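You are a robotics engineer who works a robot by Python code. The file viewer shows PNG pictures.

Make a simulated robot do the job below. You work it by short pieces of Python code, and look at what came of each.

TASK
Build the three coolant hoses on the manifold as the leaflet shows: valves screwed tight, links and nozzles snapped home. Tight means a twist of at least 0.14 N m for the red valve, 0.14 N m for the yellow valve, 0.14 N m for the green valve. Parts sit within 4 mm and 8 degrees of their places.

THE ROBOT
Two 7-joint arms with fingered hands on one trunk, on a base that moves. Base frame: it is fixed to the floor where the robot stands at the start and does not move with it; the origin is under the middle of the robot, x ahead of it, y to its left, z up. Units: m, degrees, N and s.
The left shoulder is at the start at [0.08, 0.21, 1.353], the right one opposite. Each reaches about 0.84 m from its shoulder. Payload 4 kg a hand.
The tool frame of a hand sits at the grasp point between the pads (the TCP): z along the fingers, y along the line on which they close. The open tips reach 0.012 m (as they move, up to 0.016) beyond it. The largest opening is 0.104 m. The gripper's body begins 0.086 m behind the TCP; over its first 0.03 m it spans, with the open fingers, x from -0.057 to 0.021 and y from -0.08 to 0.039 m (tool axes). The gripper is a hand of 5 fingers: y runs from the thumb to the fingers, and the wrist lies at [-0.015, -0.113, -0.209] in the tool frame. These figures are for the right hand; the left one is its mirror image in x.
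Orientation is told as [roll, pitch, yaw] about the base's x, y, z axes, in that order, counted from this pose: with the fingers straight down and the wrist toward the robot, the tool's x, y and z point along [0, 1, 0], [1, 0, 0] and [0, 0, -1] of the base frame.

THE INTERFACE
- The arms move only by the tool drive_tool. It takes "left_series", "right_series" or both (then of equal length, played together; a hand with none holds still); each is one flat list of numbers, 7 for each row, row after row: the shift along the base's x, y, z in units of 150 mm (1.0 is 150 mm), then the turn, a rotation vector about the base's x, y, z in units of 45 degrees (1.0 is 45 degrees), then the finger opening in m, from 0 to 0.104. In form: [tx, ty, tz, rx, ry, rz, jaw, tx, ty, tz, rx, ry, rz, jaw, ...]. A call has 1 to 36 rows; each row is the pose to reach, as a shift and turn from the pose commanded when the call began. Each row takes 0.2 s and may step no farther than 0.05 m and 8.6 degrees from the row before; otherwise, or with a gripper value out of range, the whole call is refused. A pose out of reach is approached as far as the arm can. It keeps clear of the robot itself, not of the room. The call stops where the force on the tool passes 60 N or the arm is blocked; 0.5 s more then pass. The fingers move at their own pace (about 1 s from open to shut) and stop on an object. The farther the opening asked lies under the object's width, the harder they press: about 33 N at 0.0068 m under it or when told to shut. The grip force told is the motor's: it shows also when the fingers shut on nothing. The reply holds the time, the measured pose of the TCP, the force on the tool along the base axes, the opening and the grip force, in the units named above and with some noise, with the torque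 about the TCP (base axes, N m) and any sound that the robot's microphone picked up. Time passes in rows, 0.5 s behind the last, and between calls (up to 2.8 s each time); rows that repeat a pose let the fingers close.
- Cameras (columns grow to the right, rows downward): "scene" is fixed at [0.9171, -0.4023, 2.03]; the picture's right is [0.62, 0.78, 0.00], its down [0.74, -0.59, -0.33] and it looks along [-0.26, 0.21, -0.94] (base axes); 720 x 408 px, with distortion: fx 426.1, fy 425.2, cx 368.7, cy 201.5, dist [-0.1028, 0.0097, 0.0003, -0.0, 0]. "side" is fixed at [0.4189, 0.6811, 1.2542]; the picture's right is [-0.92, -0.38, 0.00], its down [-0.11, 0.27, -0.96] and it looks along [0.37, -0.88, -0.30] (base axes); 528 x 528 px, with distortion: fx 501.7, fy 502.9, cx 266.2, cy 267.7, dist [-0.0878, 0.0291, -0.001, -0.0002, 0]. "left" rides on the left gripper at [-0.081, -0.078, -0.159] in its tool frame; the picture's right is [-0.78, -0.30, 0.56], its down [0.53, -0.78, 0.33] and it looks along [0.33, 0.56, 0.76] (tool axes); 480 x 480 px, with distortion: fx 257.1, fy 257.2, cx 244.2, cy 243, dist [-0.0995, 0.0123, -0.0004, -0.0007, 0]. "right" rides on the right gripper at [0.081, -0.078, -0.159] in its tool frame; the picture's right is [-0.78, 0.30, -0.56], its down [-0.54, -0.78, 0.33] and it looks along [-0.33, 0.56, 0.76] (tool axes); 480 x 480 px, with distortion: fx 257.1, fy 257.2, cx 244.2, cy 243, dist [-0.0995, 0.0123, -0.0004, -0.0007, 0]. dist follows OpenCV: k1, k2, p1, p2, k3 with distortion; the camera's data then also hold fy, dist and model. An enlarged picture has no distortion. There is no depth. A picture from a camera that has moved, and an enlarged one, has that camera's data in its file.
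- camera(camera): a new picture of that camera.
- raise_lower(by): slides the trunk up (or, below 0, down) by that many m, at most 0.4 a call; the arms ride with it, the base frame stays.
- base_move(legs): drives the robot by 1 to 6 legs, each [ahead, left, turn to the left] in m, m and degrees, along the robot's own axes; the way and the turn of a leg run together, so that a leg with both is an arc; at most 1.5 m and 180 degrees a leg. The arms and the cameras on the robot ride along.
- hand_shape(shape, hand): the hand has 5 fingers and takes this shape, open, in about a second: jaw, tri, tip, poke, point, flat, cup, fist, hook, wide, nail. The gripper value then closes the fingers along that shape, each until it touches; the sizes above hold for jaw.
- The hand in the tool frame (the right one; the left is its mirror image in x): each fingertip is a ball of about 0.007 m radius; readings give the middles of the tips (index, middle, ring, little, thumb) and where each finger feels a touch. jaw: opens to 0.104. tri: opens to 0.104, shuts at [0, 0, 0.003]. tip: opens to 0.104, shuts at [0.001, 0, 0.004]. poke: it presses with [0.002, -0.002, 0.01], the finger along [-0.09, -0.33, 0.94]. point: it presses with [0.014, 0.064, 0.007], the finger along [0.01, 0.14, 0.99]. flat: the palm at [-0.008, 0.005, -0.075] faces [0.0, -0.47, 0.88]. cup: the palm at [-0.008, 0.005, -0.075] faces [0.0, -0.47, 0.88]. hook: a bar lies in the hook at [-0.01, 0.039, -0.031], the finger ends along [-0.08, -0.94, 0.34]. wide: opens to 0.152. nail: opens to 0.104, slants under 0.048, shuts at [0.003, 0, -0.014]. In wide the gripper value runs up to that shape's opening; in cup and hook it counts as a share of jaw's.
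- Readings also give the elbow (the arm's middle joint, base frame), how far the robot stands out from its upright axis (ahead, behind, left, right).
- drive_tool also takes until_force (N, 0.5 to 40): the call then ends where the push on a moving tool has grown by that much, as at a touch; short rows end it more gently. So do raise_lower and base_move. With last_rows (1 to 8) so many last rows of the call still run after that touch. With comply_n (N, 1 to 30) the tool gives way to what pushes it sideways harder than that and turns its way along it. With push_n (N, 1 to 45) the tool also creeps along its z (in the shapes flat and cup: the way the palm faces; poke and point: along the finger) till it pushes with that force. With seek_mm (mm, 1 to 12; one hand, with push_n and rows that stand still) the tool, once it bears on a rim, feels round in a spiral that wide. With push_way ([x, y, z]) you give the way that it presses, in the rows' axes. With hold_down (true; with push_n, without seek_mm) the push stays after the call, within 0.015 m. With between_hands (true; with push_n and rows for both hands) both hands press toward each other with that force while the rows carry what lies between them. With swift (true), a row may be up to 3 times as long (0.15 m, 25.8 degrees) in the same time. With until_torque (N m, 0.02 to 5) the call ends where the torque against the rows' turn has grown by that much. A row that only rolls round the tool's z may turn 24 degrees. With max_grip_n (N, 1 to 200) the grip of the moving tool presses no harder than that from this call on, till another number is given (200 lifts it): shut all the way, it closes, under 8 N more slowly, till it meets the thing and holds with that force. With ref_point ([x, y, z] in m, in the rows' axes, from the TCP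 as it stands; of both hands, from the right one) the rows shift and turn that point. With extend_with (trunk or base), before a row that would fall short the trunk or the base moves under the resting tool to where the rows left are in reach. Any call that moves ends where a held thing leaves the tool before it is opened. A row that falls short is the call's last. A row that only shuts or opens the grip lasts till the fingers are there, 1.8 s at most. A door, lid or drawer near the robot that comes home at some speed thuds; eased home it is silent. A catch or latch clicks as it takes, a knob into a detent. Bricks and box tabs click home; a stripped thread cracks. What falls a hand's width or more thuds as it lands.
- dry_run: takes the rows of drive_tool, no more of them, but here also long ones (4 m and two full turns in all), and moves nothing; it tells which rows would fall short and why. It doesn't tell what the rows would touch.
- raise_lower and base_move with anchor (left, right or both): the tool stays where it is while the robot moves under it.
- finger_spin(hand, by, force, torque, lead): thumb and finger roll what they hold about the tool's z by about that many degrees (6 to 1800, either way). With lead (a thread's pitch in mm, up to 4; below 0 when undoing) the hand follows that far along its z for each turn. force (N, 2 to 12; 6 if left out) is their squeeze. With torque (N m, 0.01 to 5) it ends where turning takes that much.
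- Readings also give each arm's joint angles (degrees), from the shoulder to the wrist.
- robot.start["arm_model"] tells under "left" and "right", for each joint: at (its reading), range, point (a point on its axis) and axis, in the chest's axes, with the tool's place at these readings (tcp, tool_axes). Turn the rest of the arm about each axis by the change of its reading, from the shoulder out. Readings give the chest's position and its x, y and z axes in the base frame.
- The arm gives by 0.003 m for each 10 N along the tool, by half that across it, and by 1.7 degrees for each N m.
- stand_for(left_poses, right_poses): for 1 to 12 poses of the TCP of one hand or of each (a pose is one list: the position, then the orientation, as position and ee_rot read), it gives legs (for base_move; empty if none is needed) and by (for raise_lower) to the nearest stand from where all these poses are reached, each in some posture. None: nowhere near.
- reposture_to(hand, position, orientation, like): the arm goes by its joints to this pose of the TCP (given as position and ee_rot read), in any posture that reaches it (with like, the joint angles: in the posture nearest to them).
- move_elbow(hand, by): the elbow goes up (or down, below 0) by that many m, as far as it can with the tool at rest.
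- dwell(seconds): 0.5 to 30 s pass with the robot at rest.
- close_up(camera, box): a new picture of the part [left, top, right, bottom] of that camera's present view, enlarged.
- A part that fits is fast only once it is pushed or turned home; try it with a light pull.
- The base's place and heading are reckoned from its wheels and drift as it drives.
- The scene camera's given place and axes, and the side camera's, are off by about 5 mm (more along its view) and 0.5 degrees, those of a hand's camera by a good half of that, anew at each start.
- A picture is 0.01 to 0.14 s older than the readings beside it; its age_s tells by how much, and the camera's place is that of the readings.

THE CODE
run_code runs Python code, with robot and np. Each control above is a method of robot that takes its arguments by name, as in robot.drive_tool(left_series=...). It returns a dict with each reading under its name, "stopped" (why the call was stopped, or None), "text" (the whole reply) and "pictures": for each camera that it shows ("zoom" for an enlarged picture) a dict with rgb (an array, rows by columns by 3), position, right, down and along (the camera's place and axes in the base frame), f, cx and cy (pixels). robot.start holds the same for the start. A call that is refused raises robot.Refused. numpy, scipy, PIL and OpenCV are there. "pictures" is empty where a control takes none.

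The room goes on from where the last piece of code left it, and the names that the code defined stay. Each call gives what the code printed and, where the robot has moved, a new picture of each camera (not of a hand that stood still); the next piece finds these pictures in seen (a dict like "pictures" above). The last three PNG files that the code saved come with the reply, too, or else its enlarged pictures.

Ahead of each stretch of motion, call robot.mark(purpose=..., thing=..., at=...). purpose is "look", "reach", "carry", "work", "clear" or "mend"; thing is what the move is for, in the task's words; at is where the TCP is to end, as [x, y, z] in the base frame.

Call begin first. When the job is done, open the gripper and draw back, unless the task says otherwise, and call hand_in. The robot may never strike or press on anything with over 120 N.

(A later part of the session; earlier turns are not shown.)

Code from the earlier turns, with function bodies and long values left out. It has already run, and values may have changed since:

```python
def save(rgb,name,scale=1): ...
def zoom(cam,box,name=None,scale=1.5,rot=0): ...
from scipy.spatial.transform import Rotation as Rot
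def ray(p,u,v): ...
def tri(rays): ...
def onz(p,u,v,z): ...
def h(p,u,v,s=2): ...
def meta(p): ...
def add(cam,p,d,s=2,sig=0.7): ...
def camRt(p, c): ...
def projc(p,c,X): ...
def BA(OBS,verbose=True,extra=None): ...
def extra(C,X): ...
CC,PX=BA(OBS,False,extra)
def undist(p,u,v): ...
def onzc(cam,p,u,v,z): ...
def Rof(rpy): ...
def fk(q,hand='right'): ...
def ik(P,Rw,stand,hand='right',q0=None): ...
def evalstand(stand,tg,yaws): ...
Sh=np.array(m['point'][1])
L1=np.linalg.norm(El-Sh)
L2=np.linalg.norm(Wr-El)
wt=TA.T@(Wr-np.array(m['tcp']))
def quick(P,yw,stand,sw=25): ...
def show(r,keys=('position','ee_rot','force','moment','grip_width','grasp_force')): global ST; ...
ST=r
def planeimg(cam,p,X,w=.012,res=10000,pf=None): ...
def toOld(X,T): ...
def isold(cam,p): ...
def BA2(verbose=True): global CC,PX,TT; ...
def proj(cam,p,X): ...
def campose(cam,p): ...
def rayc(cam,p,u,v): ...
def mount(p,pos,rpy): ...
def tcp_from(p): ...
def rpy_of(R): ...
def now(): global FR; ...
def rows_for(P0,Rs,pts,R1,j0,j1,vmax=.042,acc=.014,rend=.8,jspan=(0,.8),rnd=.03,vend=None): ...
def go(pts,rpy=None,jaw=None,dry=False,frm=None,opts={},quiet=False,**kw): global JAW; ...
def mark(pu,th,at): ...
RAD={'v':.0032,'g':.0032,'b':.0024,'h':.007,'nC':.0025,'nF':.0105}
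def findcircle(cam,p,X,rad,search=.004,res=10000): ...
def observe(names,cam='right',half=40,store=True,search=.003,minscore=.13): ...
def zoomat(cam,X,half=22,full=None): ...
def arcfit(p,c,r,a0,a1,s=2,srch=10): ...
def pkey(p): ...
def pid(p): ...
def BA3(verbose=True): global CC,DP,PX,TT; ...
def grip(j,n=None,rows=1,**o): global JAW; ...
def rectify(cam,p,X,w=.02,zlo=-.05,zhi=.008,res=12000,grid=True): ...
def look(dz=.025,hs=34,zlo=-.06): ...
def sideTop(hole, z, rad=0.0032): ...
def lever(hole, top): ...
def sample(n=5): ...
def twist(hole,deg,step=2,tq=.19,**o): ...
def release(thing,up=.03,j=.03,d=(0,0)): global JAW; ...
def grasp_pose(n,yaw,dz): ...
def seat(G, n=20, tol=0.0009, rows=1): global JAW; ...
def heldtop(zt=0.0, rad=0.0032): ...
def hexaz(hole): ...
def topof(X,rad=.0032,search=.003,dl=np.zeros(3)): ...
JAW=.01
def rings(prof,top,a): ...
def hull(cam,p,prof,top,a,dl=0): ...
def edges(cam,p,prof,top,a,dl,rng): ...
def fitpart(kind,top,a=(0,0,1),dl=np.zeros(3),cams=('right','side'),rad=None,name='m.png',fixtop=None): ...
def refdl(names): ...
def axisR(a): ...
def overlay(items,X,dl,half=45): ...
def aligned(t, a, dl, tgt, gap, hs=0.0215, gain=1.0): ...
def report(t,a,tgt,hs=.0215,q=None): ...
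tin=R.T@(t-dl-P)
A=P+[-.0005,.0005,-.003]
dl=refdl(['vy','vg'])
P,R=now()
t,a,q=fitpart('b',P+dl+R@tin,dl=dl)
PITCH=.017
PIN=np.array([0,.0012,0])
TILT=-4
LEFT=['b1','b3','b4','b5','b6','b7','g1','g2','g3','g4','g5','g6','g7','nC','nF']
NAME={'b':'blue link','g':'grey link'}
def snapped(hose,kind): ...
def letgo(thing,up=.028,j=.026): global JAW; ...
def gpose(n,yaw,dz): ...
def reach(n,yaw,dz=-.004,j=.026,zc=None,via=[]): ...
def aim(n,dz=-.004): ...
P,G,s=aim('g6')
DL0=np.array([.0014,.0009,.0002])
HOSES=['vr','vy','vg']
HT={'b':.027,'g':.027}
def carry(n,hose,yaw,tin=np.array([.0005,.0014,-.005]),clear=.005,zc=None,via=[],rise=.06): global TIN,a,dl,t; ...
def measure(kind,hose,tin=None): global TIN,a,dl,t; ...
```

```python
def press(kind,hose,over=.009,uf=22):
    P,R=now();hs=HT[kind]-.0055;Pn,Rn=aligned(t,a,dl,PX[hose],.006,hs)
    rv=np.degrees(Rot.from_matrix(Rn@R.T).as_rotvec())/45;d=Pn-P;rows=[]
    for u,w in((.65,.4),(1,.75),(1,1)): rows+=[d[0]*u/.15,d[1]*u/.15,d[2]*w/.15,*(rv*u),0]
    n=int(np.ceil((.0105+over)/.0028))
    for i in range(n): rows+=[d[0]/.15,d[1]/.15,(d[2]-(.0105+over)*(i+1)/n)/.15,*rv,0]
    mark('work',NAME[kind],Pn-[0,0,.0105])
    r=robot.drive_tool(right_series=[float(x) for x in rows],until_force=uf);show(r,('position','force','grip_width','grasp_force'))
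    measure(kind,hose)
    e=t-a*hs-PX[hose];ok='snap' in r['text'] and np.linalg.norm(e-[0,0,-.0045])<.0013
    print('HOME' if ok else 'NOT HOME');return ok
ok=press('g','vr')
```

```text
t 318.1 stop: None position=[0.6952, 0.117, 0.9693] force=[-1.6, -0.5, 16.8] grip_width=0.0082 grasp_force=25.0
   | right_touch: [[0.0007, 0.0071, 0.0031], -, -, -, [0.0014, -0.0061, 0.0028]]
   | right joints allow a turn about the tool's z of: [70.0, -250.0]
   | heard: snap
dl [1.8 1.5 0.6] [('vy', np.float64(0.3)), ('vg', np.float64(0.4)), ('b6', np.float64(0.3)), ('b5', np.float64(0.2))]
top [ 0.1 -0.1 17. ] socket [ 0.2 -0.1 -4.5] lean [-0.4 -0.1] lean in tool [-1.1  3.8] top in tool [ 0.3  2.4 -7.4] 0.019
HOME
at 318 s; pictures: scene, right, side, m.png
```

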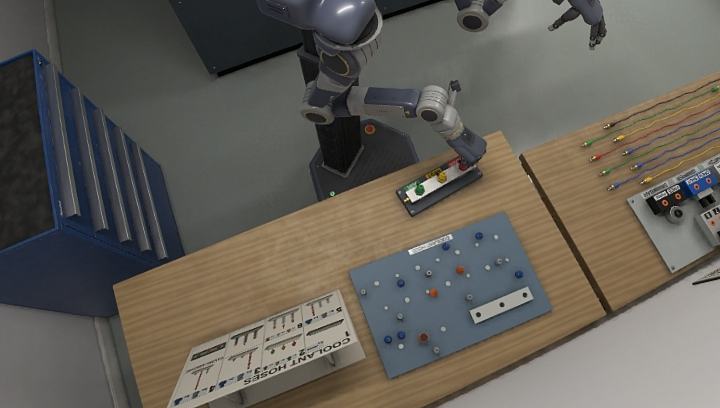

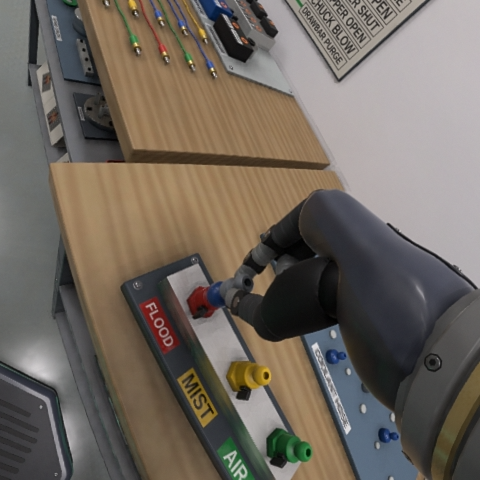

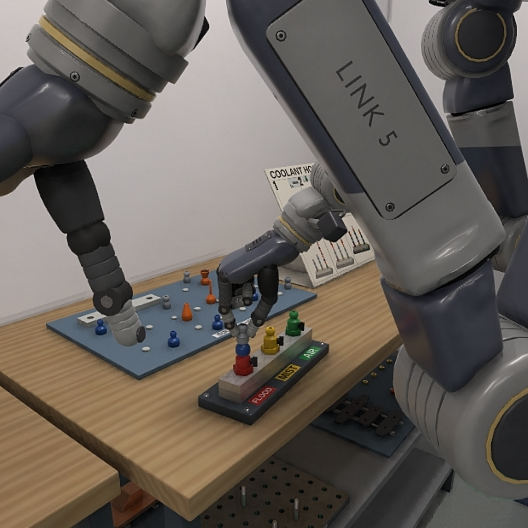

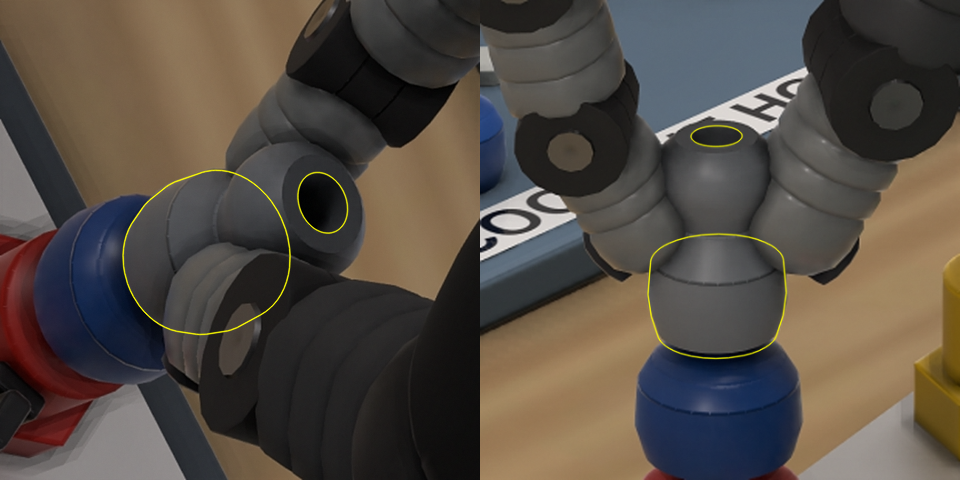

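```python
TINS={'b':np.array([.0012,.0014,-.0055]),'g':np.array([.0006,.0019,-.0068])}
def fetch(n,hose,ypick,yplace,via_out=[],via_in=[],zc=None,zr=None):
    kind=n[0]
    reach(n,ypick,via=via_out,zc=zr)
    P,G,s=aim(n)
    assert s>.2 and np.linalg.norm(P-G)<.0055,'aim'
    seat(P+(G-P)*.9,25)
    assert .004<ST['right_grip_width']<.015 and ST['right_grasp_force']>12,'grip'
    q=carry(n,hose,yplace,TINS[kind],via=via_in,zc=zc)
    e=t-a*.0215-PX[hose]
    assert q<.08 and np.linalg.norm(e[:2])<.005 and np.degrees(np.linalg.norm(a[:2]))<6,'hover'
def cycle(n,hose,ypick,yplace,**k):
    fetch(n,hose,ypick,yplace,**k)
    assert press(n[0],hose),'press'
    snapped(hose,n[0])
snapped('vr','g');letgo('grey link')
cycle('b1','vr',5,28,zc=.12)
```

```text
t 320.5 stop: None position=[0.6952, 0.1176, 0.9971] force=[0.1, -0.1, 0.6] grip_width=0.0268
   | right joints allow a turn about the tool's z of: [60.0, -250.0]
t 323.7 stop: None position=[1.0248, 0.0349, 0.8909] ee_rot=[-0.2, -4.0, 5.2] force=[0.4, -0.2, 0.4] moment=[0.03, -0.02, 0.01] grip_width=0.0268 grasp_force=0.1
   | right joints allow a turn about the tool's z of: [70.0, -70.0]
   at [1.024  0.0352 0.8922] [-0.02 -4.04  5.13] err mm [ 0.7 -2.6 -0.1] q [16.5, 34.2, -7.6, 52.0, -3.9, -45.5, 12.3] elbow [0.605, -0.0673, 1.0944] chest z 1.3525
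dl [ 1.6  0.5 -0.5] [('b1', np.float64(0.0)), ('g5', np.float64(0.1)), ('g1', np.float64(0.1))]
aim err [ 2.3 -2.1 -0.6] 0.36
t 325.4 stop: None position=[1.0228, 0.0355, 0.8909] ee_rot=[-0.2, -4.1, 5.2] force=[0.3, 0.4, 1.0] moment=[-0.01, -0.01, 0.01] grip_width=0.0086 grasp_force=8.4
   | right_touch: [[0.0018, 0.0059, 0.0042], -, -, -, [0.0008, -0.007, 0.0033]]
   | right joints allow a turn about the tool's z of: [70.0, -70.0]
   grasp err [ 0.6 -1.8 -0.1] tips [[0.001, 0.0102, 0.0046], [0.0005, -0.0116, 0.0015]]
Traceback (most recent call last):
  File "code51", line 18, in <module>
    cycle('b1','vr',5,28,zc=.12)
    ~~~~~^^^^^^^^^^^^^^^^^^^^^^^
  File "code51", line 14, in cycle
    fetch(n,hose,ypick,yplace,**k)
    ~~~~~^^^^^^^^^^^^^^^^^^^^^^^^^
  File "code51", line 9, in fetch
    assert .004<ST['right_grip_width']<.015 and ST['right_grasp_force']>12,'grip'
           ^^^^^^^^^^^^^^^^^^^^^^^^^^^^^^^^^^^^^^^^^^^^^^^^^^^^^^^^^^^^^^^
AssertionError: grip
at 325 s; pictures: scene, right, side, p.png
```

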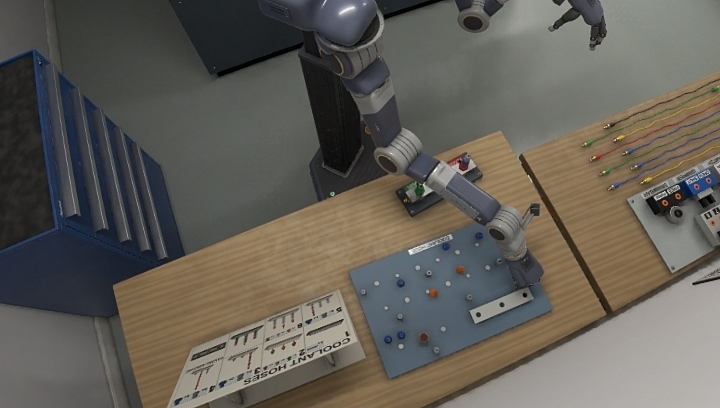

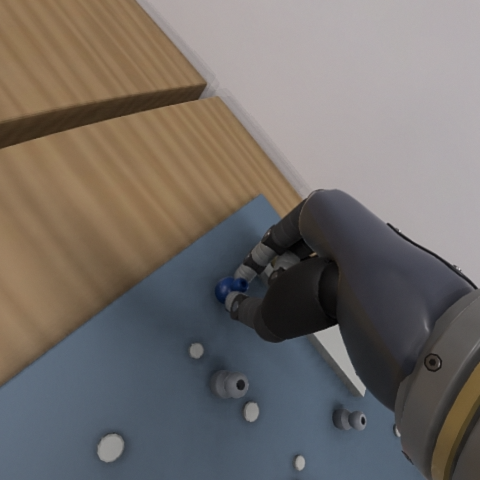

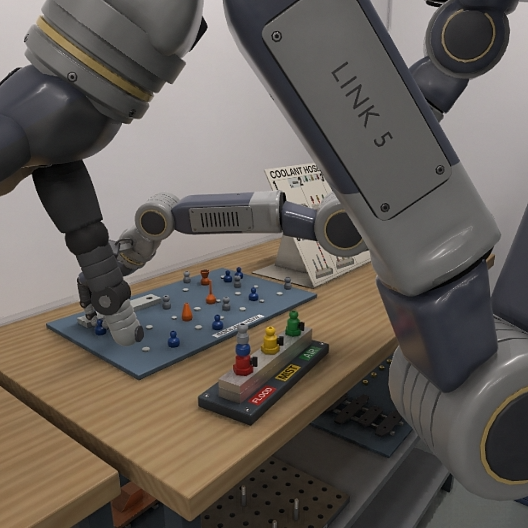

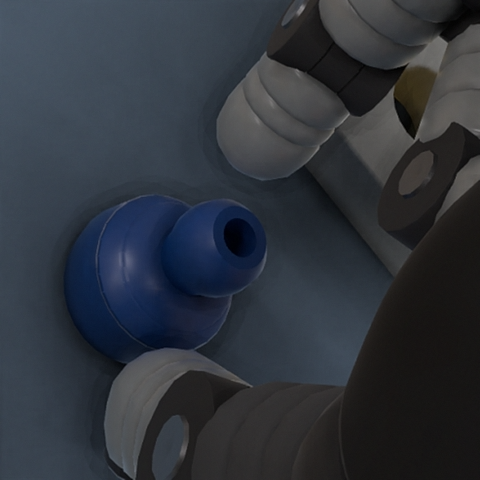

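```python
r=robot.dwell(seconds=.5);show(r,('grip_width','grasp_force'))
P,R=now();off,s=heldtop(-.005,.0024);print(off*1000,s)
def finish(n,hose,yplace,via_in=[],zc=None):
    q=carry(n,hose,yplace,TINS[n[0]],via=via_in,zc=zc)
    e=t-a*.0215-PX[hose]
    assert q<.08 and np.linalg.norm(e[:2])<.005 and np.degrees(np.linalg.norm(a[:2]))<6,'hover'
    assert press(n[0],hose),'press'
    snapped(hose,n[0])
if r['right_grasp_force']>15: finish('b1','vr',28,zc=.12)
```

```text
t 325.9 stop: None grip_width=0.0074 grasp_force=11.3
   | right_mean force: [-0.22, 0.38, 1.07]
   | right_touch: [[0.0018, 0.0055, 0.004], -, -, -, [0.0003, -0.0061, 0.0036]]
[ 1.83065943  0.73749353 -5.02003472] 0.3454913138480988
at 326 s; pictures: scene, side, 444_zoom.png
```

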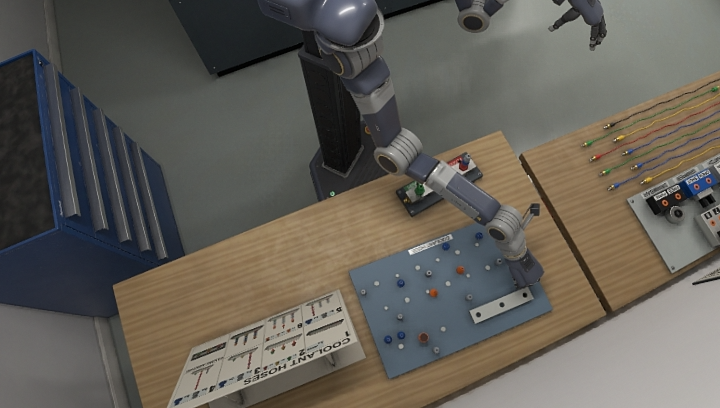

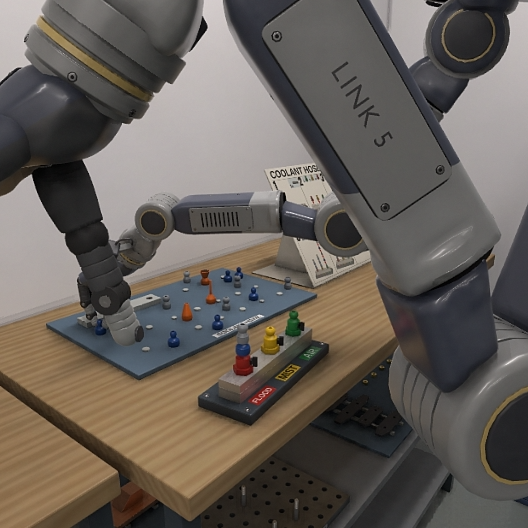

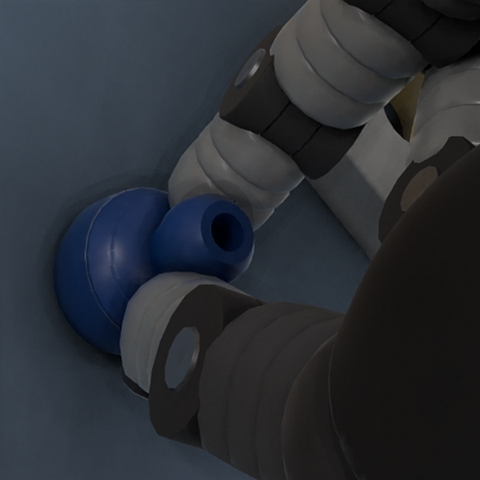

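```python
finish('b1','vr',28,zc=.12)
```

```text
t 329.2 stop: None position=[0.6969, 0.118, 1.0022] ee_rot=[0.2, -4.0, 27.8] force=[-0.4, 0.2, -0.9] moment=[-0.01, -0.01, 0.0] grip_width=0.0051 grasp_force=11.6
   | right_touch: [[0.0017, 0.0059, 0.0037], -, -, -, [0.0021, -0.0058, 0.0026]]
   | right joints allow a turn about the tool's z of: [60.0, -250.0]
   at [0.6956 0.1191 1.0036] [ 0.24 -3.88 27.73] err mm [-0.   1.4 -1. ] q [4.1, -12.3, -20.3, 125.6, -11.6, -73.4, 10.0] elbow [0.378, -0.1187, 1.0661] chest z 1.3541
dl [1.4 1.4 0.2] [('vy', np.float64(0.0)), ('vg', np.float64(0.1)), ('b6', np.float64(0.1)), ('b5', np.float64(0.1))]
top [-1.1  3.5 29.8] socket [-0.4  3.3  8.3] lean [-1.7  0.4] lean in tool [1.3 2.6] top in tool [ 3.1  1.1 -4.3] 0.03
t 331.7 stop: None position=[0.6979, 0.1153, 0.9901] force=[0.5, -1.2, 14.1] grip_width=0.0053 grasp_force=25.2
   | right_touch: [[0.0025, 0.0063, 0.0041], -, -, -, [0.0017, -0.006, 0.0025]]
   | right joints allow a turn about the tool's z of: [60.0, -100.0]
   | heard: snap
dl [0.2 0.2 0.1] [('vy', np.float64(0.1)), ('vg', np.float64(0.1)), ('b6', np.float64(0.1)), ('b5', np.float64(0.1))]
top [-0.1  0.2 17.5] socket [ 0.1  0.  -4. ] lean [-0.3  0.3] lean in tool [1.8 3.4] top in tool [ 3.3  1.3 -5.4] 0.033
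HOME
at 332 s; pictures: scene, right, side, m.png
```

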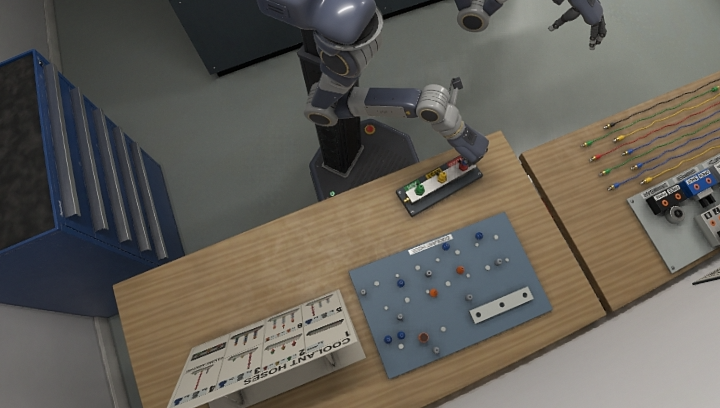

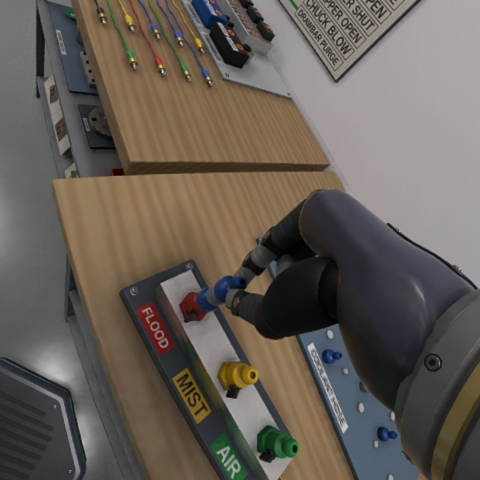

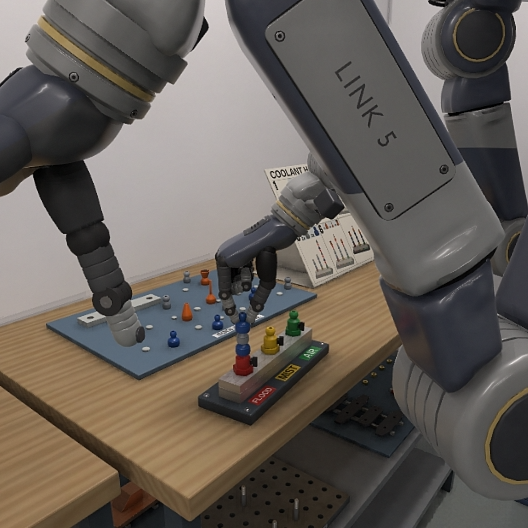

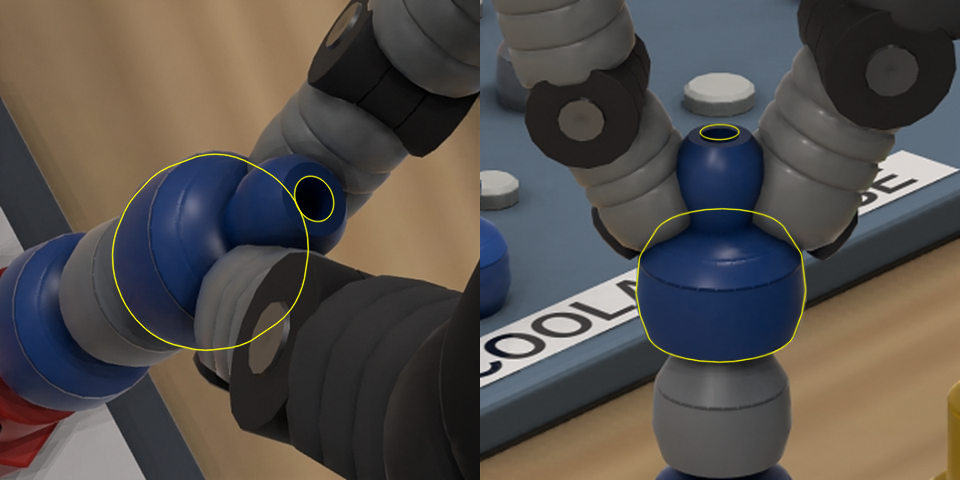

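```python
PIN=np.array([-.0008,.0012,0]);HOLE={'vr':'hR','vy':'hY','vg':'hG'}
def off_and_check(kind,hose,**k):
    letgo(NAME[kind],**k);zt=sideTop(HOLE[hose],PX[hose][2],RAD[hose]);exp=(PX[hose][2]-PX[HOLE[hose]][2])*1000
    print('top at',zt,'expected',round(exp,2));assert abs(zt[0]-exp)<1.0 and abs(zt[1])<1.5,'top'
    PX[hose][2]=PX[HOLE[hose]][2]+zt[0]/1000
def cycle(n,hose,ypick,yplace,via_out=[],via_in=[],zc=None,zr=None):
    reach(n,ypick,via=via_out,zc=zr)
    P,G,s=aim(n)
    assert s>.2 and np.linalg.norm(P-G)<.0055,'aim'
    seat(P+(G-P)*.9,25)
    tch=ST.get('right_touch') or [None]*5
    assert tch[0] and tch[4] and ST['right_grasp_force']>6,'grip'
    finish(n,hose,yplace,via_in,zc)
off_and_check('b','vr')
cycle('g5','vr',5,30,zc=.14,zr=.1)
off_and_check('g','vr')
```

```text
t 334.0 stop: None position=[0.6982, 0.1149, 1.016] force=[0.2, 0.5, -0.4] grip_width=0.0284
   | right joints allow a turn about the tool's z of: [60.0, -250.0]
top at (np.float64(89.31), 0.09, np.float64(0.42)) expected 89.2
t 337.0 stop: None position=[0.9615, 0.0145, 0.8912] ee_rot=[-0.2, -3.5, 5.1] force=[-0.1, -0.3, -0.5] moment=[0.01, 0.0, 0.03] grip_width=0.0284 grasp_force=0.1
   | right joints allow a turn about the tool's z of: [100.0, -100.0]
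   at [0.9606 0.0158 0.8903] [-0.08 -3.51  5.11] err mm [-0.9  0.9 -2.1] q [18.5, 21.1, -7.1, 70.3, -3.8, -51.1, 9.6] elbow [0.5426, -0.078, 1.0663] chest z 1.3535
dl [1.8 0.3 0.9] [('g5', np.float64(0.1)), ('b7', np.float64(0.0)), ('nC', np.float64(0.1))]
aim err [ 1.   1.2 -1.2] 0.28
t 338.7 stop: None position=[0.9617, 0.0143, 0.8912] ee_rot=[-0.2, -3.6, 5.1] force=[0.4, 0.6, -0.4] moment=[0.02, 0.01, -0.02] grip_width=0.0138 grasp_force=24.8
   | right_touch: [[0.0004, 0.0074, 0.0013], -, -, -, [0.0012, -0.006, 0.0002]]
   | right joints allow a turn about the tool's z of: [100.0, -100.0]
   grasp err [ 1.4 -1.6  0.6] tips [[0.0019, 0.0097, 0.0031], [0.0, -0.0111, 0.0008]]
t 342.1 stop: None position=[0.6934, 0.1204, 1.0215] ee_rot=[-0.2, -4.2, 30.1] force=[-0.3, 0.3, -0.4] moment=[-0.03, 0.0, 0.02] grip_width=0.0137 grasp_force=24.4
   | right_touch: [[0.0017, 0.0062, 0.0003], -, -, -, [0.0022, -0.0068, 0.0]]
   | right joints allow a turn about the tool's z of: [60.0, -250.0]
   at [0.6926 0.1209 1.0217] [-0.06 -4.11 30.16] err mm [-2.4  2.9  1.3] q [4.7, -10.4, -21.0, 128.1, -9.9, -77.5, 7.4] elbow [0.3862, -0.1142, 1.0602] chest z 1.3534
dl [1.2 0.  0.4] [('vy', np.float64(0.4)), ('vg', np.float64(0.4)), ('b6', np.float64(0.2)), ('g4', np.float64(0.4)), ('b5', np.float64(0.2))]
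top [-2.5  1.4 33.7] socket [-2.4  1.9 12.2] lean [-0.3 -1.6] lean in tool [-1.2  3.1] top in tool [-0.   1.7 -7.1] 0.032
t 344.4 stop: None position=[0.6954, 0.1181, 1.0033] force=[-0.3, -0.8, 14.7] grip_width=0.0137 grasp_force=24.5
   | right_touch: [[0.002, 0.0069, 0.0017], -, -, -, [0.0024, -0.006, 0.0016]]
   | right joints allow a turn about the tool's z of: [60.0, -250.0]
   | heard: snap
dl [ 0.7  0.7 -0.2] [('vy', np.float64(0.1)), ('vg', np.float64(0.1)), ('b6', np.float64(0.1)), ('g4', np.float64(0.2)), ('b5', np.float64(0.1))]
top [ 1.2  0.2 16.9] socket [ 1.  -0.2 -4.6] lean [0.5 1. ] lean in tool [-0.6  4.7] top in tool [ 0.1  2.2 -8.3] 0.017
HOME
t 346.6 stop: None position=[0.6973, 0.1173, 1.0301] force=[0.3, 0.2, 0.4] grip_width=0.0257
   | right joints allow a turn about the tool's z of: [50.0, -250.0]
top at (np.float64(106.31), 0.11, np.float64(0.4)) expected 106.31
at 347 s; pictures: scene, right, side, p.png, m.png
```

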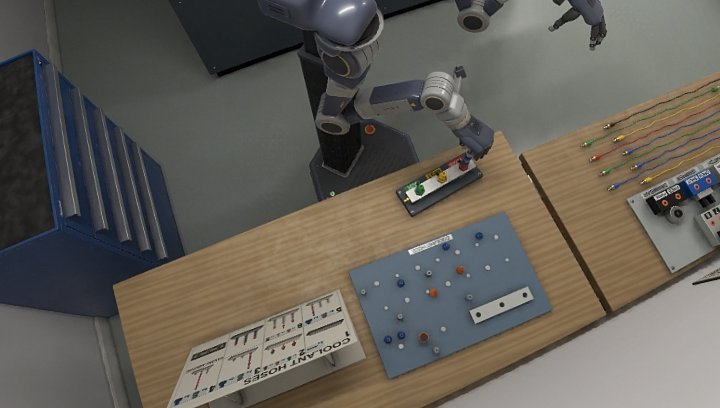

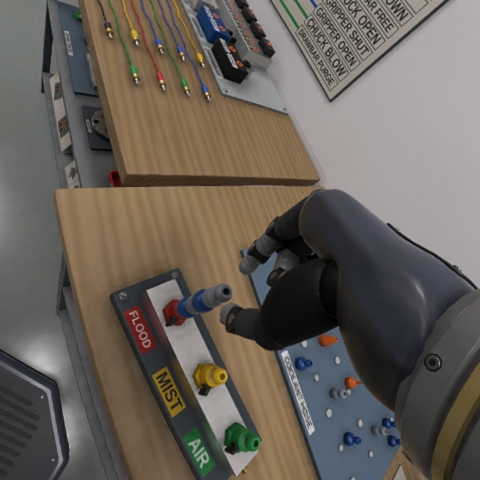

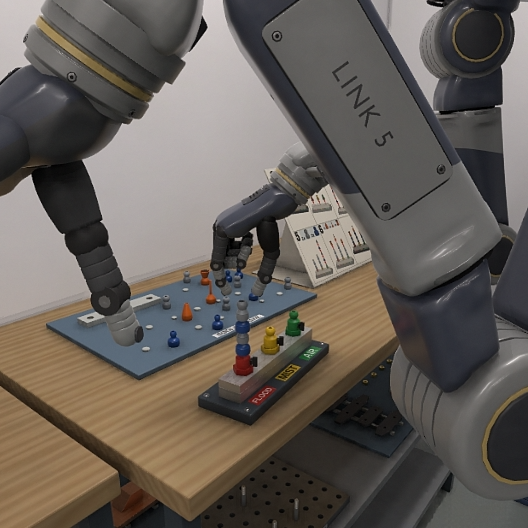

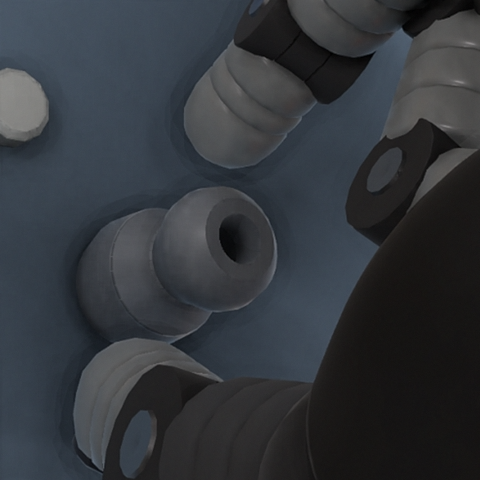

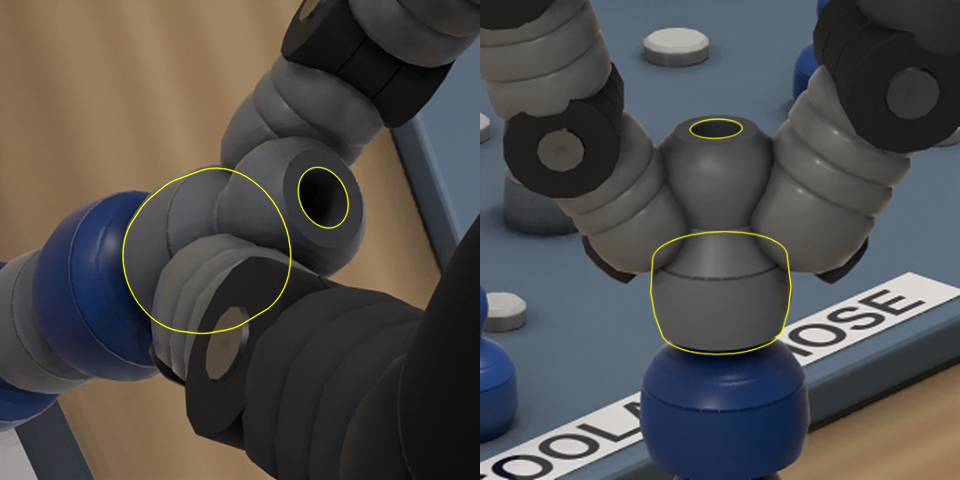

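```python
HS=[((0,.020,.004),.008),((.002,.030,-.012),.010),((.004,.040,-.035),.011),((.006,.038,-.058),.011),((.008,.033,-.08),.013),
((-.010,.006,-.029),.009),((-.011,.03,-.035),.011),((-.009,-.005,-.046),.008),((-.026,.003,-.037),.009),((-.028,.028,-.042),.011),((-.039,0,-.046),.009),((-.046,.02,-.052),.010),
((-.011,.033,-.075),.012),((-.029,.03,-.078),.012),((-.046,.022,-.08),.012),
((0,-.021,.003),.009),((0,-.03,-.015),.011),((0,-.035,-.045),.013),((0,-.04,-.07),.02),((-.002,-.045,-.095),.024),
((-.035,0,-.10),.024),((0,0,-.10),.024),((-.035,-.03,-.115),.024),((-.015,-.06,-.138),.045),((-.015,-.085,-.172),.048),((-.015,-.113,-.209),.058),((.081,-.078,-.159),.028),((.04,-.085,-.165),.02)]
HC=np.array([c for c,r in HS]);HR=np.array([r for c,r in HS])
LA=np.array([.747,-.370,.865]);LU=np.array([.8916,-.410,1.1255])-LA;LV=np.array([.632,-.772,.865])-LA
def d_leaf(X):
    u=np.clip((X-LA)@LU/(LU@LU),0,1);v=np.clip((X-LA)@LV/(LV@LV),0,1);return np.linalg.norm(X-(LA+u[:,None]*LU+v[:,None]*LV),axis=1)-.004
def d_post(X,top,r):
    return np.hypot(np.maximum(np.linalg.norm(X[:,:2]-top[:2],axis=1)-r,0),np.maximum(X[:,2]-top[2],0))
def elbow(P,R,cz,sw):
    S=np.array([.2965,.076,cz])+Rot.from_euler('z',24.35,degrees=True).as_matrix()@Sh;W=P+R@wt;d=min(np.linalg.norm(W-S),L1+L2-1e-4)
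    u=(W-S)/np.linalg.norm(W-S);dn=np.array([0,0,-1.]);dn=dn-u*(dn@u);dn/=np.linalg.norm(dn);rt=np.cross(dn,u)
    return (S+W)/2+np.sqrt(L1**2-d*d/4)*(np.cos(np.radians(sw))*dn+np.sin(np.radians(sw))*rt),W,d
def clear(P,R,skip=(),tops=None,parts=None,cz=1.354,held=None):
    X=P+HC@R.T;r=HR.copy()
    if held: X=np.vstack([X,P+[0,0,-held+.011]]);r=np.r_[r,.011]
    nh=len(X)
    for sw in(-12,12):
        e,W,d=elbow(P,R,cz,sw);X=np.vstack([X,W+np.linspace(0,1,8)[1:,None]*(e-W)]);r=np.r_[r,[.047]*6,.06]
    out={'leaf':d_leaf(X)-r}
    for k,tp in (tops or {h:PX[h] for h in HOSES}).items():
        if k not in skip: out[k]=d_post(X,tp,.011)-r
    for m in (parts if parts is not None else LEFT+['nN']):
        if m not in skip: out[m]=(np.minimum(d_post(X,PX[m],.003),d_post(X,PX[m]-[0,0,.036],.011)) if m=='nN' else d_post(X,PX[m],.0105))-r
    k=min(out,key=lambda k:out[k].min());return round(out[k].min()*1000),k,int(out[k].argmin()),round(d,3)
order=[('b7','vy'),('g2','vy'),('b3','vy'),('g1','vy'),('b4','vy'),('g3','vy'),('b6','vg'),('g4','vg'),('b5','vg'),('g7','vg'),('nF','vr'),('nN','vy'),('nC','vg')]
tops={h:PX[h].copy() for h in HOSES};parts=LEFT+['nN']
for n,hz in order:
    print(n,[(y,)+clear(*gpose(n,y,-.004 if n[0]!='n' else -.02),skip=(n,),tops=tops,parts=parts) for y in(-50,-35,-20,-5,10,25)])
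    parts=[m for m in parts if m!=n];tops[hz]=tops[hz]+[0,0,{'nF':.023,'nN':.04,'nC':.024}.get(n,.017)]
```

```text
b7 [(-50, 32, 'vr', 29, np.float64(0.464)), (-35, 40, 'vr', 28, np.float64(0.439)), (-20, 49, 'vr', 25, np.float64(0.419)), (-5, 58, 'b6', 10, np.float64(0.406)), (10, 49, 'vr', 26, np.float64(0.402)), (25, 53, 'vr', 26, np.float64(0.408))]
g2 [(-50, 19, 'nF', 16, np.float64(0.557)), (-35, 11, 'nF', 16, np.float64(0.545)), (-20, 3, 'nF', 16, np.float64(0.543)), (-5, -4, 'nF', 16, np.float64(0.551)), (10, -7, 'nF', 16, np.float64(0.567)), (25, -4, 'nF', 16, np.float64(0.591))]
b3 [(-50, 1, 'g3', 16, np.float64(0.497)), (-35, -1, 'g3', 16, np.float64(0.49)), (-20, 0, 'g3', 16, np.float64(0.492)), (-5, 6, 'g3', 16, np.float64(0.504)), (10, 0, 'leaf', 24, np.float64(0.524)), (25, -23, 'leaf', 25, np.float64(0.55))]
g1 [(-50, 28, 'nC', 16, np.float64(0.511)), (-35, 24, 'nC', 16, np.float64(0.492)), (-20, 23, 'nC', 16, np.float64(0.48)), (-5, 26, 'nC', 16, np.float64(0.479)), (10, 32, 'nC', 16, np.float64(0.486)), (25, 39, 'nC', 16, np.float64(0.503))]
b4 [(-50, 16, 'g3', 16, np.float64(0.497)), (-35, 21, 'g3', 16, np.float64(0.492)), (-20, 12, 'leaf', 23, np.float64(0.498)), (-5, -6, 'leaf', 23, np.float64(0.512)), (10, -29, 'leaf', 24, np.float64(0.534)), (25, -48, 'leaf', 24, np.float64(0.561))]
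g3 [(-50, 36, 'b5', 16, np.float64(0.459)), (-35, 35, 'b5', 16, np.float64(0.451)), (-20, 34, 'nF', 1, np.float64(0.453)), (-5, 31, 'nF', 1, np.float64(0.464)), (10, 30, 'leaf', 23, np.float64(0.484)), (25, 9, 'leaf', 24, np.float64(0.509))]
b6 [(-50, 1, 'vy', 28, np.float64(0.406)), (-35, 13, 'vy', 25, np.float64(0.385)), (-20, 27, 'nC', 1, np.float64(0.372)), (-5, 28, 'nC', 1, np.float64(0.366)), (10, 30, 'vy', 26, np.float64(0.37)), (25, 34, 'nC', 9, np.float64(0.383))]
g4 [(-50, 9, 'nN', 2, np.float64(0.413)), (-35, 5, 'nN', 2, np.float64(0.398)), (-20, 7, 'nN', 2, np.float64(0.39)), (-5, 12, 'nN', 6, np.float64(0.393)), (10, 12, 'nN', 9, np.float64(0.404)), (25, 10, 'nN', 9, np.float64(0.423))]
b5 [(-50, 57, 'g7', 11, np.float64(0.396)), (-35, 57, 'g7', 11, np.float64(0.387)), (-20, 59, 'nN', 2, np.float64(0.386)), (-5, 50, 'nN', 2, np.float64(0.395)), (10, 45, 'nN', 2, np.float64(0.413)), (25, 42, 'nN', 2, np.float64(0.436))]
g7 [(-50, 7, 'leaf', 9, np.float64(0.391)), (-35, 1, 'leaf', 11, np.float64(0.39)), (-20, -3, 'leaf', 11, np.float64(0.398)), (-5, 0, 'leaf', 14, np.float64(0.415)), (10, 7, 'leaf', 14, np.float64(0.438)), (25, 5, 'leaf', 20, np.float64(0.465))]
nF [(-50, 56, 'vg', 34, np.float64(0.524)), (-35, 61, 'nN', 18, np.float64(0.514)), (-20, 67, 'vg', 34, np.float64(0.513)), (-5, 60, 'leaf', 25, np.float64(0.522)), (10, 27, 'leaf', 25, np.float64(0.539)), (25, -3, 'leaf', 25, np.float64(0.563))]
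nN [(-50, 28, 'vg', 31, np.float64(0.446)), (-35, 37, 'vg', 31, np.float64(0.431)), (-20, 48, 'vg', 31, np.float64(0.425)), (-5, 58, 'vg', 31, np.float64(0.428)), (10, 69, 'vg', 32, np.float64(0.441)), (25, 67, 'nC', 1, np.float64(0.461))]
nC [(-50, -6, 'vy', 30, np.float64(0.465)), (-35, 14, 'vy', 30, np.float64(0.444)), (-20, 15, 'vg', 30, np.float64(0.431)), (-5, 21, 'vg', 30, np.float64(0.427)), (10, 31, 'vg', 30, np.float64(0.432)), (25, 40, 'vg', 31, np.float64(0.446))]
at 347 s; pictures: none, as the robot has not moved
```

```python
order=[('b7','vy'),('g3','vy'),('b3','vy'),('g2','vy'),('b4','vy'),('g1','vy'),('b6','vg'),('g4','vg'),('b5','vg'),('g7','vg')]
tops={h:PX[h].copy() for h in HOSES};parts=LEFT+['nN']
for n,hz in order:
    ys=range(-80,61,10)
    print(n,' '.join(f"{y}:{min(clear(gpose(n,y,-.004)[0]+[0,0,dz],Rof([0,TILT,y]),skip=(n,),tops=tops,parts=parts)[0] for dz in(0,.02,.05))}" for y in ys))
    parts=[m for m in parts if m!=n];tops[hz]=tops[hz]+[0,0,.017]
def pathclear(P0,Rs,pts,R1,skip=(),held=None,**kw):
    rows=np.array(rows_for(P0,Rs,pts,R1,0,0,**kw)).reshape(-1,7);res=[]
    for i,rw in enumerate(rows):
        res.append(clear(P0+rw[:3]*.15,Rot.from_rotvec(np.radians(rw[3:6]*45)).as_matrix()@Rs,skip,held=held,cz=ST['chest position'][2])[:3]+(i,))
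    return min(res)
P,R=now()
for y in(28,40):
    for z in(1.0,1.04,1.08):
        T=np.array([*PX['hY'][:2],z]);print(y,z,end=' ');go([T],[0,TILT,y],dry=True)
```

```text
b7 -80:39 -70:33 -60:32 -50:32 -40:38 -30:43 -20:49 -10:57 0:56 10:49 20:49 30:57 40:53 50:50 60:48
g3 -80:13 -70:9 -60:6 -50:4 -40:4 -30:5 -20:7 -10:10 0:14 10:19 20:17 30:1 40:-14 50:-27 60:-46
b3 -80:4 -70:7 -60:10 -50:14 -40:17 -30:20 -20:21 -10:19 0:16 10:0 20:-16 30:-31 40:-48 50:-58 60:-49
g2 -80:20 -70:20 -60:21 -50:19 -40:14 -30:8 -20:3 -10:-2 0:-6 10:-7 20:-5 30:-2 40:3 50:9 60:13
b4 -80:38 -70:37 -60:33 -50:31 -40:27 -30:20 -20:11 -10:-1 0:-13 10:-29 20:-43 30:-50 40:-47 50:-60 60:-52
g1 -80:41 -70:37 -60:32 -50:28 -40:25 -30:23 -20:23 -10:25 0:28 10:32 20:37 30:41 40:40 50:40 60:42
b6 -80:-10 -70:-8 -60:-6 -50:1 -40:8 -30:17 -20:27 -10:27 0:29 10:30 20:34 30:33 40:33 50:33 60:36
g4 -80:25 -70:20 -60:14 -50:9 -40:6 -30:5 -20:7 -10:12 0:12 10:12 20:10 30:10 40:13 50:16 60:14
b5 -80:60 -70:58 -60:59 -50:57 -40:57 -30:58 -20:59 -10:53 0:48 10:45 20:42 30:42 40:43 50:46 60:28
g7 -80:12 -70:11 -60:8 -50:7 -40:4 -30:-2 -20:-3 -10:0 0:2 10:7 20:5 30:4 40:6 50:0 60:-6
28 1.0 5 every row is in reach
right fingertips at the last pose, as now bent (base frame): [[0.704, 0.054, 0.996], [0.684, 0.034, 1.046], [0.688, 0.017, 1.054], [0.692, 0.007, 1.06], [0.668, 0.035, 0.994]]
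28 1.04 5 every row is in reach
right fingertips at the last pose, as now bent (base frame): [[0.704, 0.054, 1.036], [0.684, 0.034, 1.086], [0.688, 0.017, 1.094], [0.692, 0.007, 1.1], [0.668, 0.035, 1.034]]
28 1.08 5 every row is in reach
right fingertips at the last pose, as now bent (base frame): [[0.704, 0.054, 1.076], [0.684, 0.034, 1.126], [0.688, 0.017, 1.134], [0.692, 0.007, 1.14], [0.668, 0.035, 1.074]]
40 1.0 5 every row is in reach
right fingertips at the last pose, as now bent (base frame): [[0.702, 0.057, 0.996], [0.686, 0.034, 1.046], [0.694, 0.018, 1.054], [0.7, 0.009, 1.06], [0.671, 0.031, 0.994]]
40 1.04 5 every row is in reach
right fingertips at the last pose, as now bent (base frame): [[0.702, 0.057, 1.036], [0.686, 0.034, 1.086], [0.694, 0.018, 1.094], [0.7, 0.009, 1.1], [0.671, 0.031, 1.034]]
40 1.08 5 every row is in reach
right fingertips at the last pose, as now bent (base frame): [[0.702, 0.057, 1.076], [0.686, 0.034, 1.126], [0.694, 0.018, 1.134], [0.7, 0.009, 1.14], [0.671, 0.031, 1.074]]
at 347 s; pictures: scene, side
```

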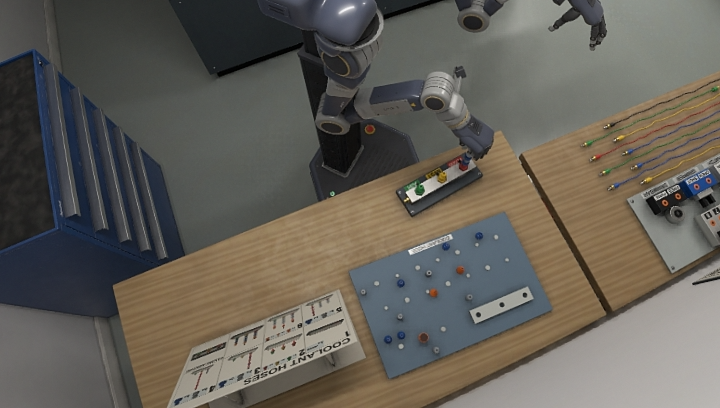

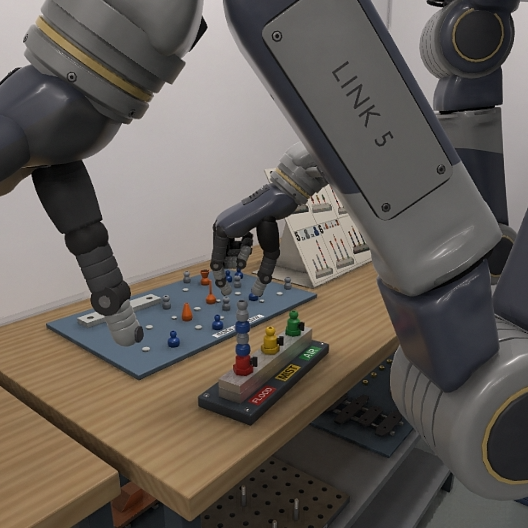

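```python
def reach(n,yaw,dz=-.004,j=.026,zc=None,via=[],tilt=None):
    P,R=now();G,Rg=gpose(n,yaw,dz);G=G-DL0
    d=(G-P)*[1,1,0];d/=np.linalg.norm(d)
    pts=(via or [P+d*.07])+[G+[0,0,zc or .065],G];kw=dict(rnd=[.035]*(len(pts)-2)+[.035],vend=.008,rend=.72)
    c=pathclear(P,R,pts,Rg,skip=(n,),**kw);print('reach clearance',c);assert c[0]>=2,'clearance'
    mark('reach',NAME.get(n[0]) or NAME[n],G)
    go(pts,[0,TILT,yaw],j,**kw)
def carry(n,hose,yaw,tin,clear=.005,zc=None,via=[],rise=.05):
    global dl,t,a,TIN
    kind=n[0] if n[0] in 'bg' else n
    P,R=now();R1=Rof([0,TILT,yaw]);H=PX[hose]-DL0-R1@tin+[0,0,HT[kind]+clear]
    zc=zc or max(.075,(H[2]+.028-P[2])*.75)
    pts=[P+[0,0,zc]]+via+[H+[0,0,.028],H];kw=dict(rnd=[rise]+[.05]*len(via)+[.02],acc=.012,vend=.008)
    c=pathclear(P,R,pts,R1,skip=(n,),held=HT[kind]+tin[2],**kw);print('carry clearance',c);assert c[0]>=2,'clearance'
    mark('carry',NAME[kind],H-[0,0,clear+.01])
    go(pts,[0,TILT,yaw],**kw)
    if n in LEFT: LEFT.remove(n)
    return measure(kind,hose,tin)
cycle('b7','vy',20,28)
off_and_check('b','vy')
cycle('g3','vy',8,28)
off_and_check('g','vy')
```

```text
reach clearance (8, 'vr', 15, 0)
t 349.2 stop: None position=[0.8715, 0.0251, 0.8908] ee_rot=[0.0, -3.9, 19.8] force=[-0.4, -0.4, -0.5] moment=[0.01, -0.02, -0.02] grip_width=0.0256 grasp_force=0.0
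   | right joints allow a turn about the tool's z of: [180.0, -170.0]
   at [0.8711 0.0241 0.8917] [ 0.07 -4.04 19.71] err mm [-1.1 -0.9 -0.4] q [19.3, 5.3, -4.7, 88.5, 8.6, -53.4, -12.4] elbow [0.4633, -0.0862, 1.0561] chest z 1.3535
dl [1.7 1.2 0.1] [('b7', np.float64(0.1)), ('b6', np.float64(0.1)), ('g4', np.float64(0.1))]
aim err [-0.9 -0.6 -0.5] 0.35
t 350.8 stop: None position=[0.873, 0.0247, 0.8917] ee_rot=[0.0, -3.9, 19.8] force=[-0.3, 0.1, 1.0] moment=[0.01, 0.02, -0.03] grip_width=0.0086 grasp_force=8.5
   | right_touch: [[0.0015, 0.0074, 0.0029], -, -, -, [-0.0002, -0.0051, 0.0048]]
   | right joints allow a turn about the tool's z of: [180.0, -170.0]
   grasp err [0.5 0.6 0.5] tips [[0.0016, 0.0115, 0.0033], [-0.0001, -0.0115, 0.0029]]
carry clearance (5, 'vy', 28, 10)
t 353.4 stop: None position=[0.6867, 0.0418, 0.9696] ee_rot=[-0.3, -4.2, 28.0] force=[0.6, 0.7, 0.7] moment=[0.05, 0.03, 0.01] grip_width=0.0062 grasp_force=11.4
   | right_touch: [[0.0011, 0.0059, 0.0035], -, -, -, [0.0017, -0.0045, 0.0033]]
   | right joints allow a turn about the tool's z of: [30.0, -80.0]
   at [0.6864 0.0433 0.9705] [-0.18 -4.19 27.87] err mm [ 1.3 -0.1 -0.3] q [18.1, -28.3, -11.1, 128.0, 4.2, -59.8, -14.6] elbow [0.2983, -0.104, 1.0989] chest z 1.3528
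dl [ 0.4  0.6 -0.1] [('vr', np.float64(0.1)), ('vg', np.float64(0.1))]
top [ 1.7 -2.7 30.5] socket [ 2.8 -2.6  9. ] lean [-2.8 -0.3] lean in tool [0.8 1.6] top in tool [-1.5  1.4 -4.6] 0.026
t 355.9 stop: None position=[0.6832, 0.0456, 0.956] force=[-1.8, -0.3, 16.1] grip_width=0.0053 grasp_force=25.2
   | right_touch: [[-0.0006, 0.008, 0.0059], -, -, -, [0.0015, -0.005, 0.0038]]
   | right joints allow a turn about the tool's z of: [40.0, -90.0]
   | heard: snap
dl [ 0.9  0.4 -1. ] [('vr', np.float64(0.2)), ('vg', np.float64(0.2))]
top [ 0.1 -0.  17. ] socket [-0.1 -0.  -4.5] lean [ 0.5 -0. ] lean in tool [0.6 3. ] top in tool [-2.8  1.9 -5.1] 0.029
HOME
t 358.2 stop: None position=[0.6837, 0.0444, 0.9827] force=[-0.2, 0.2, 0.5] grip_width=0.0277
   | right joints allow a turn about the tool's z of: [70.0, -80.0]
top at (np.float64(55.29), -0.07, np.float64(0.43)) expected 55.3
reach clearance (11, 'vy', 15, 0)
t 362.2 stop: None position=[0.9018, -0.2903, 0.8938] ee_rot=[-0.1, -3.6, 8.1] force=[0.2, 0.1, 0.3] moment=[0.03, -0.02, 0.02] grip_width=0.0277 grasp_force=0.0
   | right joints allow a turn about the tool's z of: [160.0, -70.0]
   at [ 0.9023 -0.2892  0.8948] [ 0.04 -3.6   8.08] err mm [-0.7 -0.2  2.6] q [45.7, 25.1, 23.3, 67.3, 23.9, -66.1, -58.0] elbow [0.5577, -0.1164, 1.0746] chest z 1.3538
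dl [ 0.6  0.1 -0.8] [('g3', np.float64(0.0)), ('nF', np.float64(0.1)), ('b5', np.float64(0.1)), ('g2', np.float64(0.0))]
aim err [-1.6 -1.   1.6] 0.32
t 363.5 stop: None position=[0.9036, -0.2887, 0.8916] ee_rot=[-0.1, -3.6, 8.1] force=[0.3, -0.5, 0.3] moment=[0.02, 0.01, -0.02] grip_width=0.0147 grasp_force=25.2
   | right_touch: [[0.0, 0.0061, 0.0024], -, -, -, [-0.0014, -0.006, 0.0005]]
   | right joints allow a turn about the tool's z of: [160.0, -70.0]
   grasp err [-0.1  0.6 -0.7] tips [[0.0009, 0.0087, 0.0013], [-0.0003, -0.0096, 0.0016]]
carry clearance (5, 'vy', 28, 15)
t 364.6 stop: stopped in row 4 (right hand): the held thing left the tool; the commanded pose is now the measured one position=[0.9045, -0.2903, 0.9153] ee_rot=[0.2, -3.8, 10.3] force=[0.2, -0.6, 1.4] moment=[0.04, -0.02, -0.02] grip_width=0.0 grasp_force=8.0
   | right joints allow a turn about the tool's z of: [170.0, -80.0]
   | stopped in row 4 (right hand): the held thing left the tool; the commanded pose is now the measured one
   at [ 0.9026 -0.2888  0.9153] [ 0.23 -3.75 10.21] err mm [ 218.1 -332.6  -71.1] q [46.4, 26.5, 22.8, 69.5, 24.1, -70.7, -58.3] elbow [0.5642, -0.119, 1.0774] chest z 1.3538
dl [1.5 0.3 0.5] [('g4', np.float64(0.1)), ('b5', np.float64(0.0))]
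top [ 217.7 -335.   -41.9] socket [ 221.2 -335.5  -63.1] lean [-9.5  1.3] lean in tool [ 3.2 -5.4] top in tool [-0.6  0.6 -3.9] 0.137
Traceback (most recent call last):
  File "code57", line 22, in <module>
    cycle('g3','vy',8,28)
    ~~~~~^^^^^^^^^^^^^^^^
  File "code54", line 14, in cycle
    finish(n,hose,yplace,via_in,zc)
    ~~~~~~^^^^^^^^^^^^^^^^^^^^^^^^^
  File "code52", line 7, in finish
    assert q<.08 and np.linalg.norm(e[:2])<.005 and np.degrees(np.linalg.norm(a[:2]))<6,'hover'
           ^^^^^^^^^^^^^^^^^^^^^^^^^^^^^^^^^^^^^^^^^^^^^^^^^^^^^^^^^^^^^^^^^^^^^^^^^^^^
AssertionError: hover
at 365 s; pictures: scene, right, side, p.png, m.png
```

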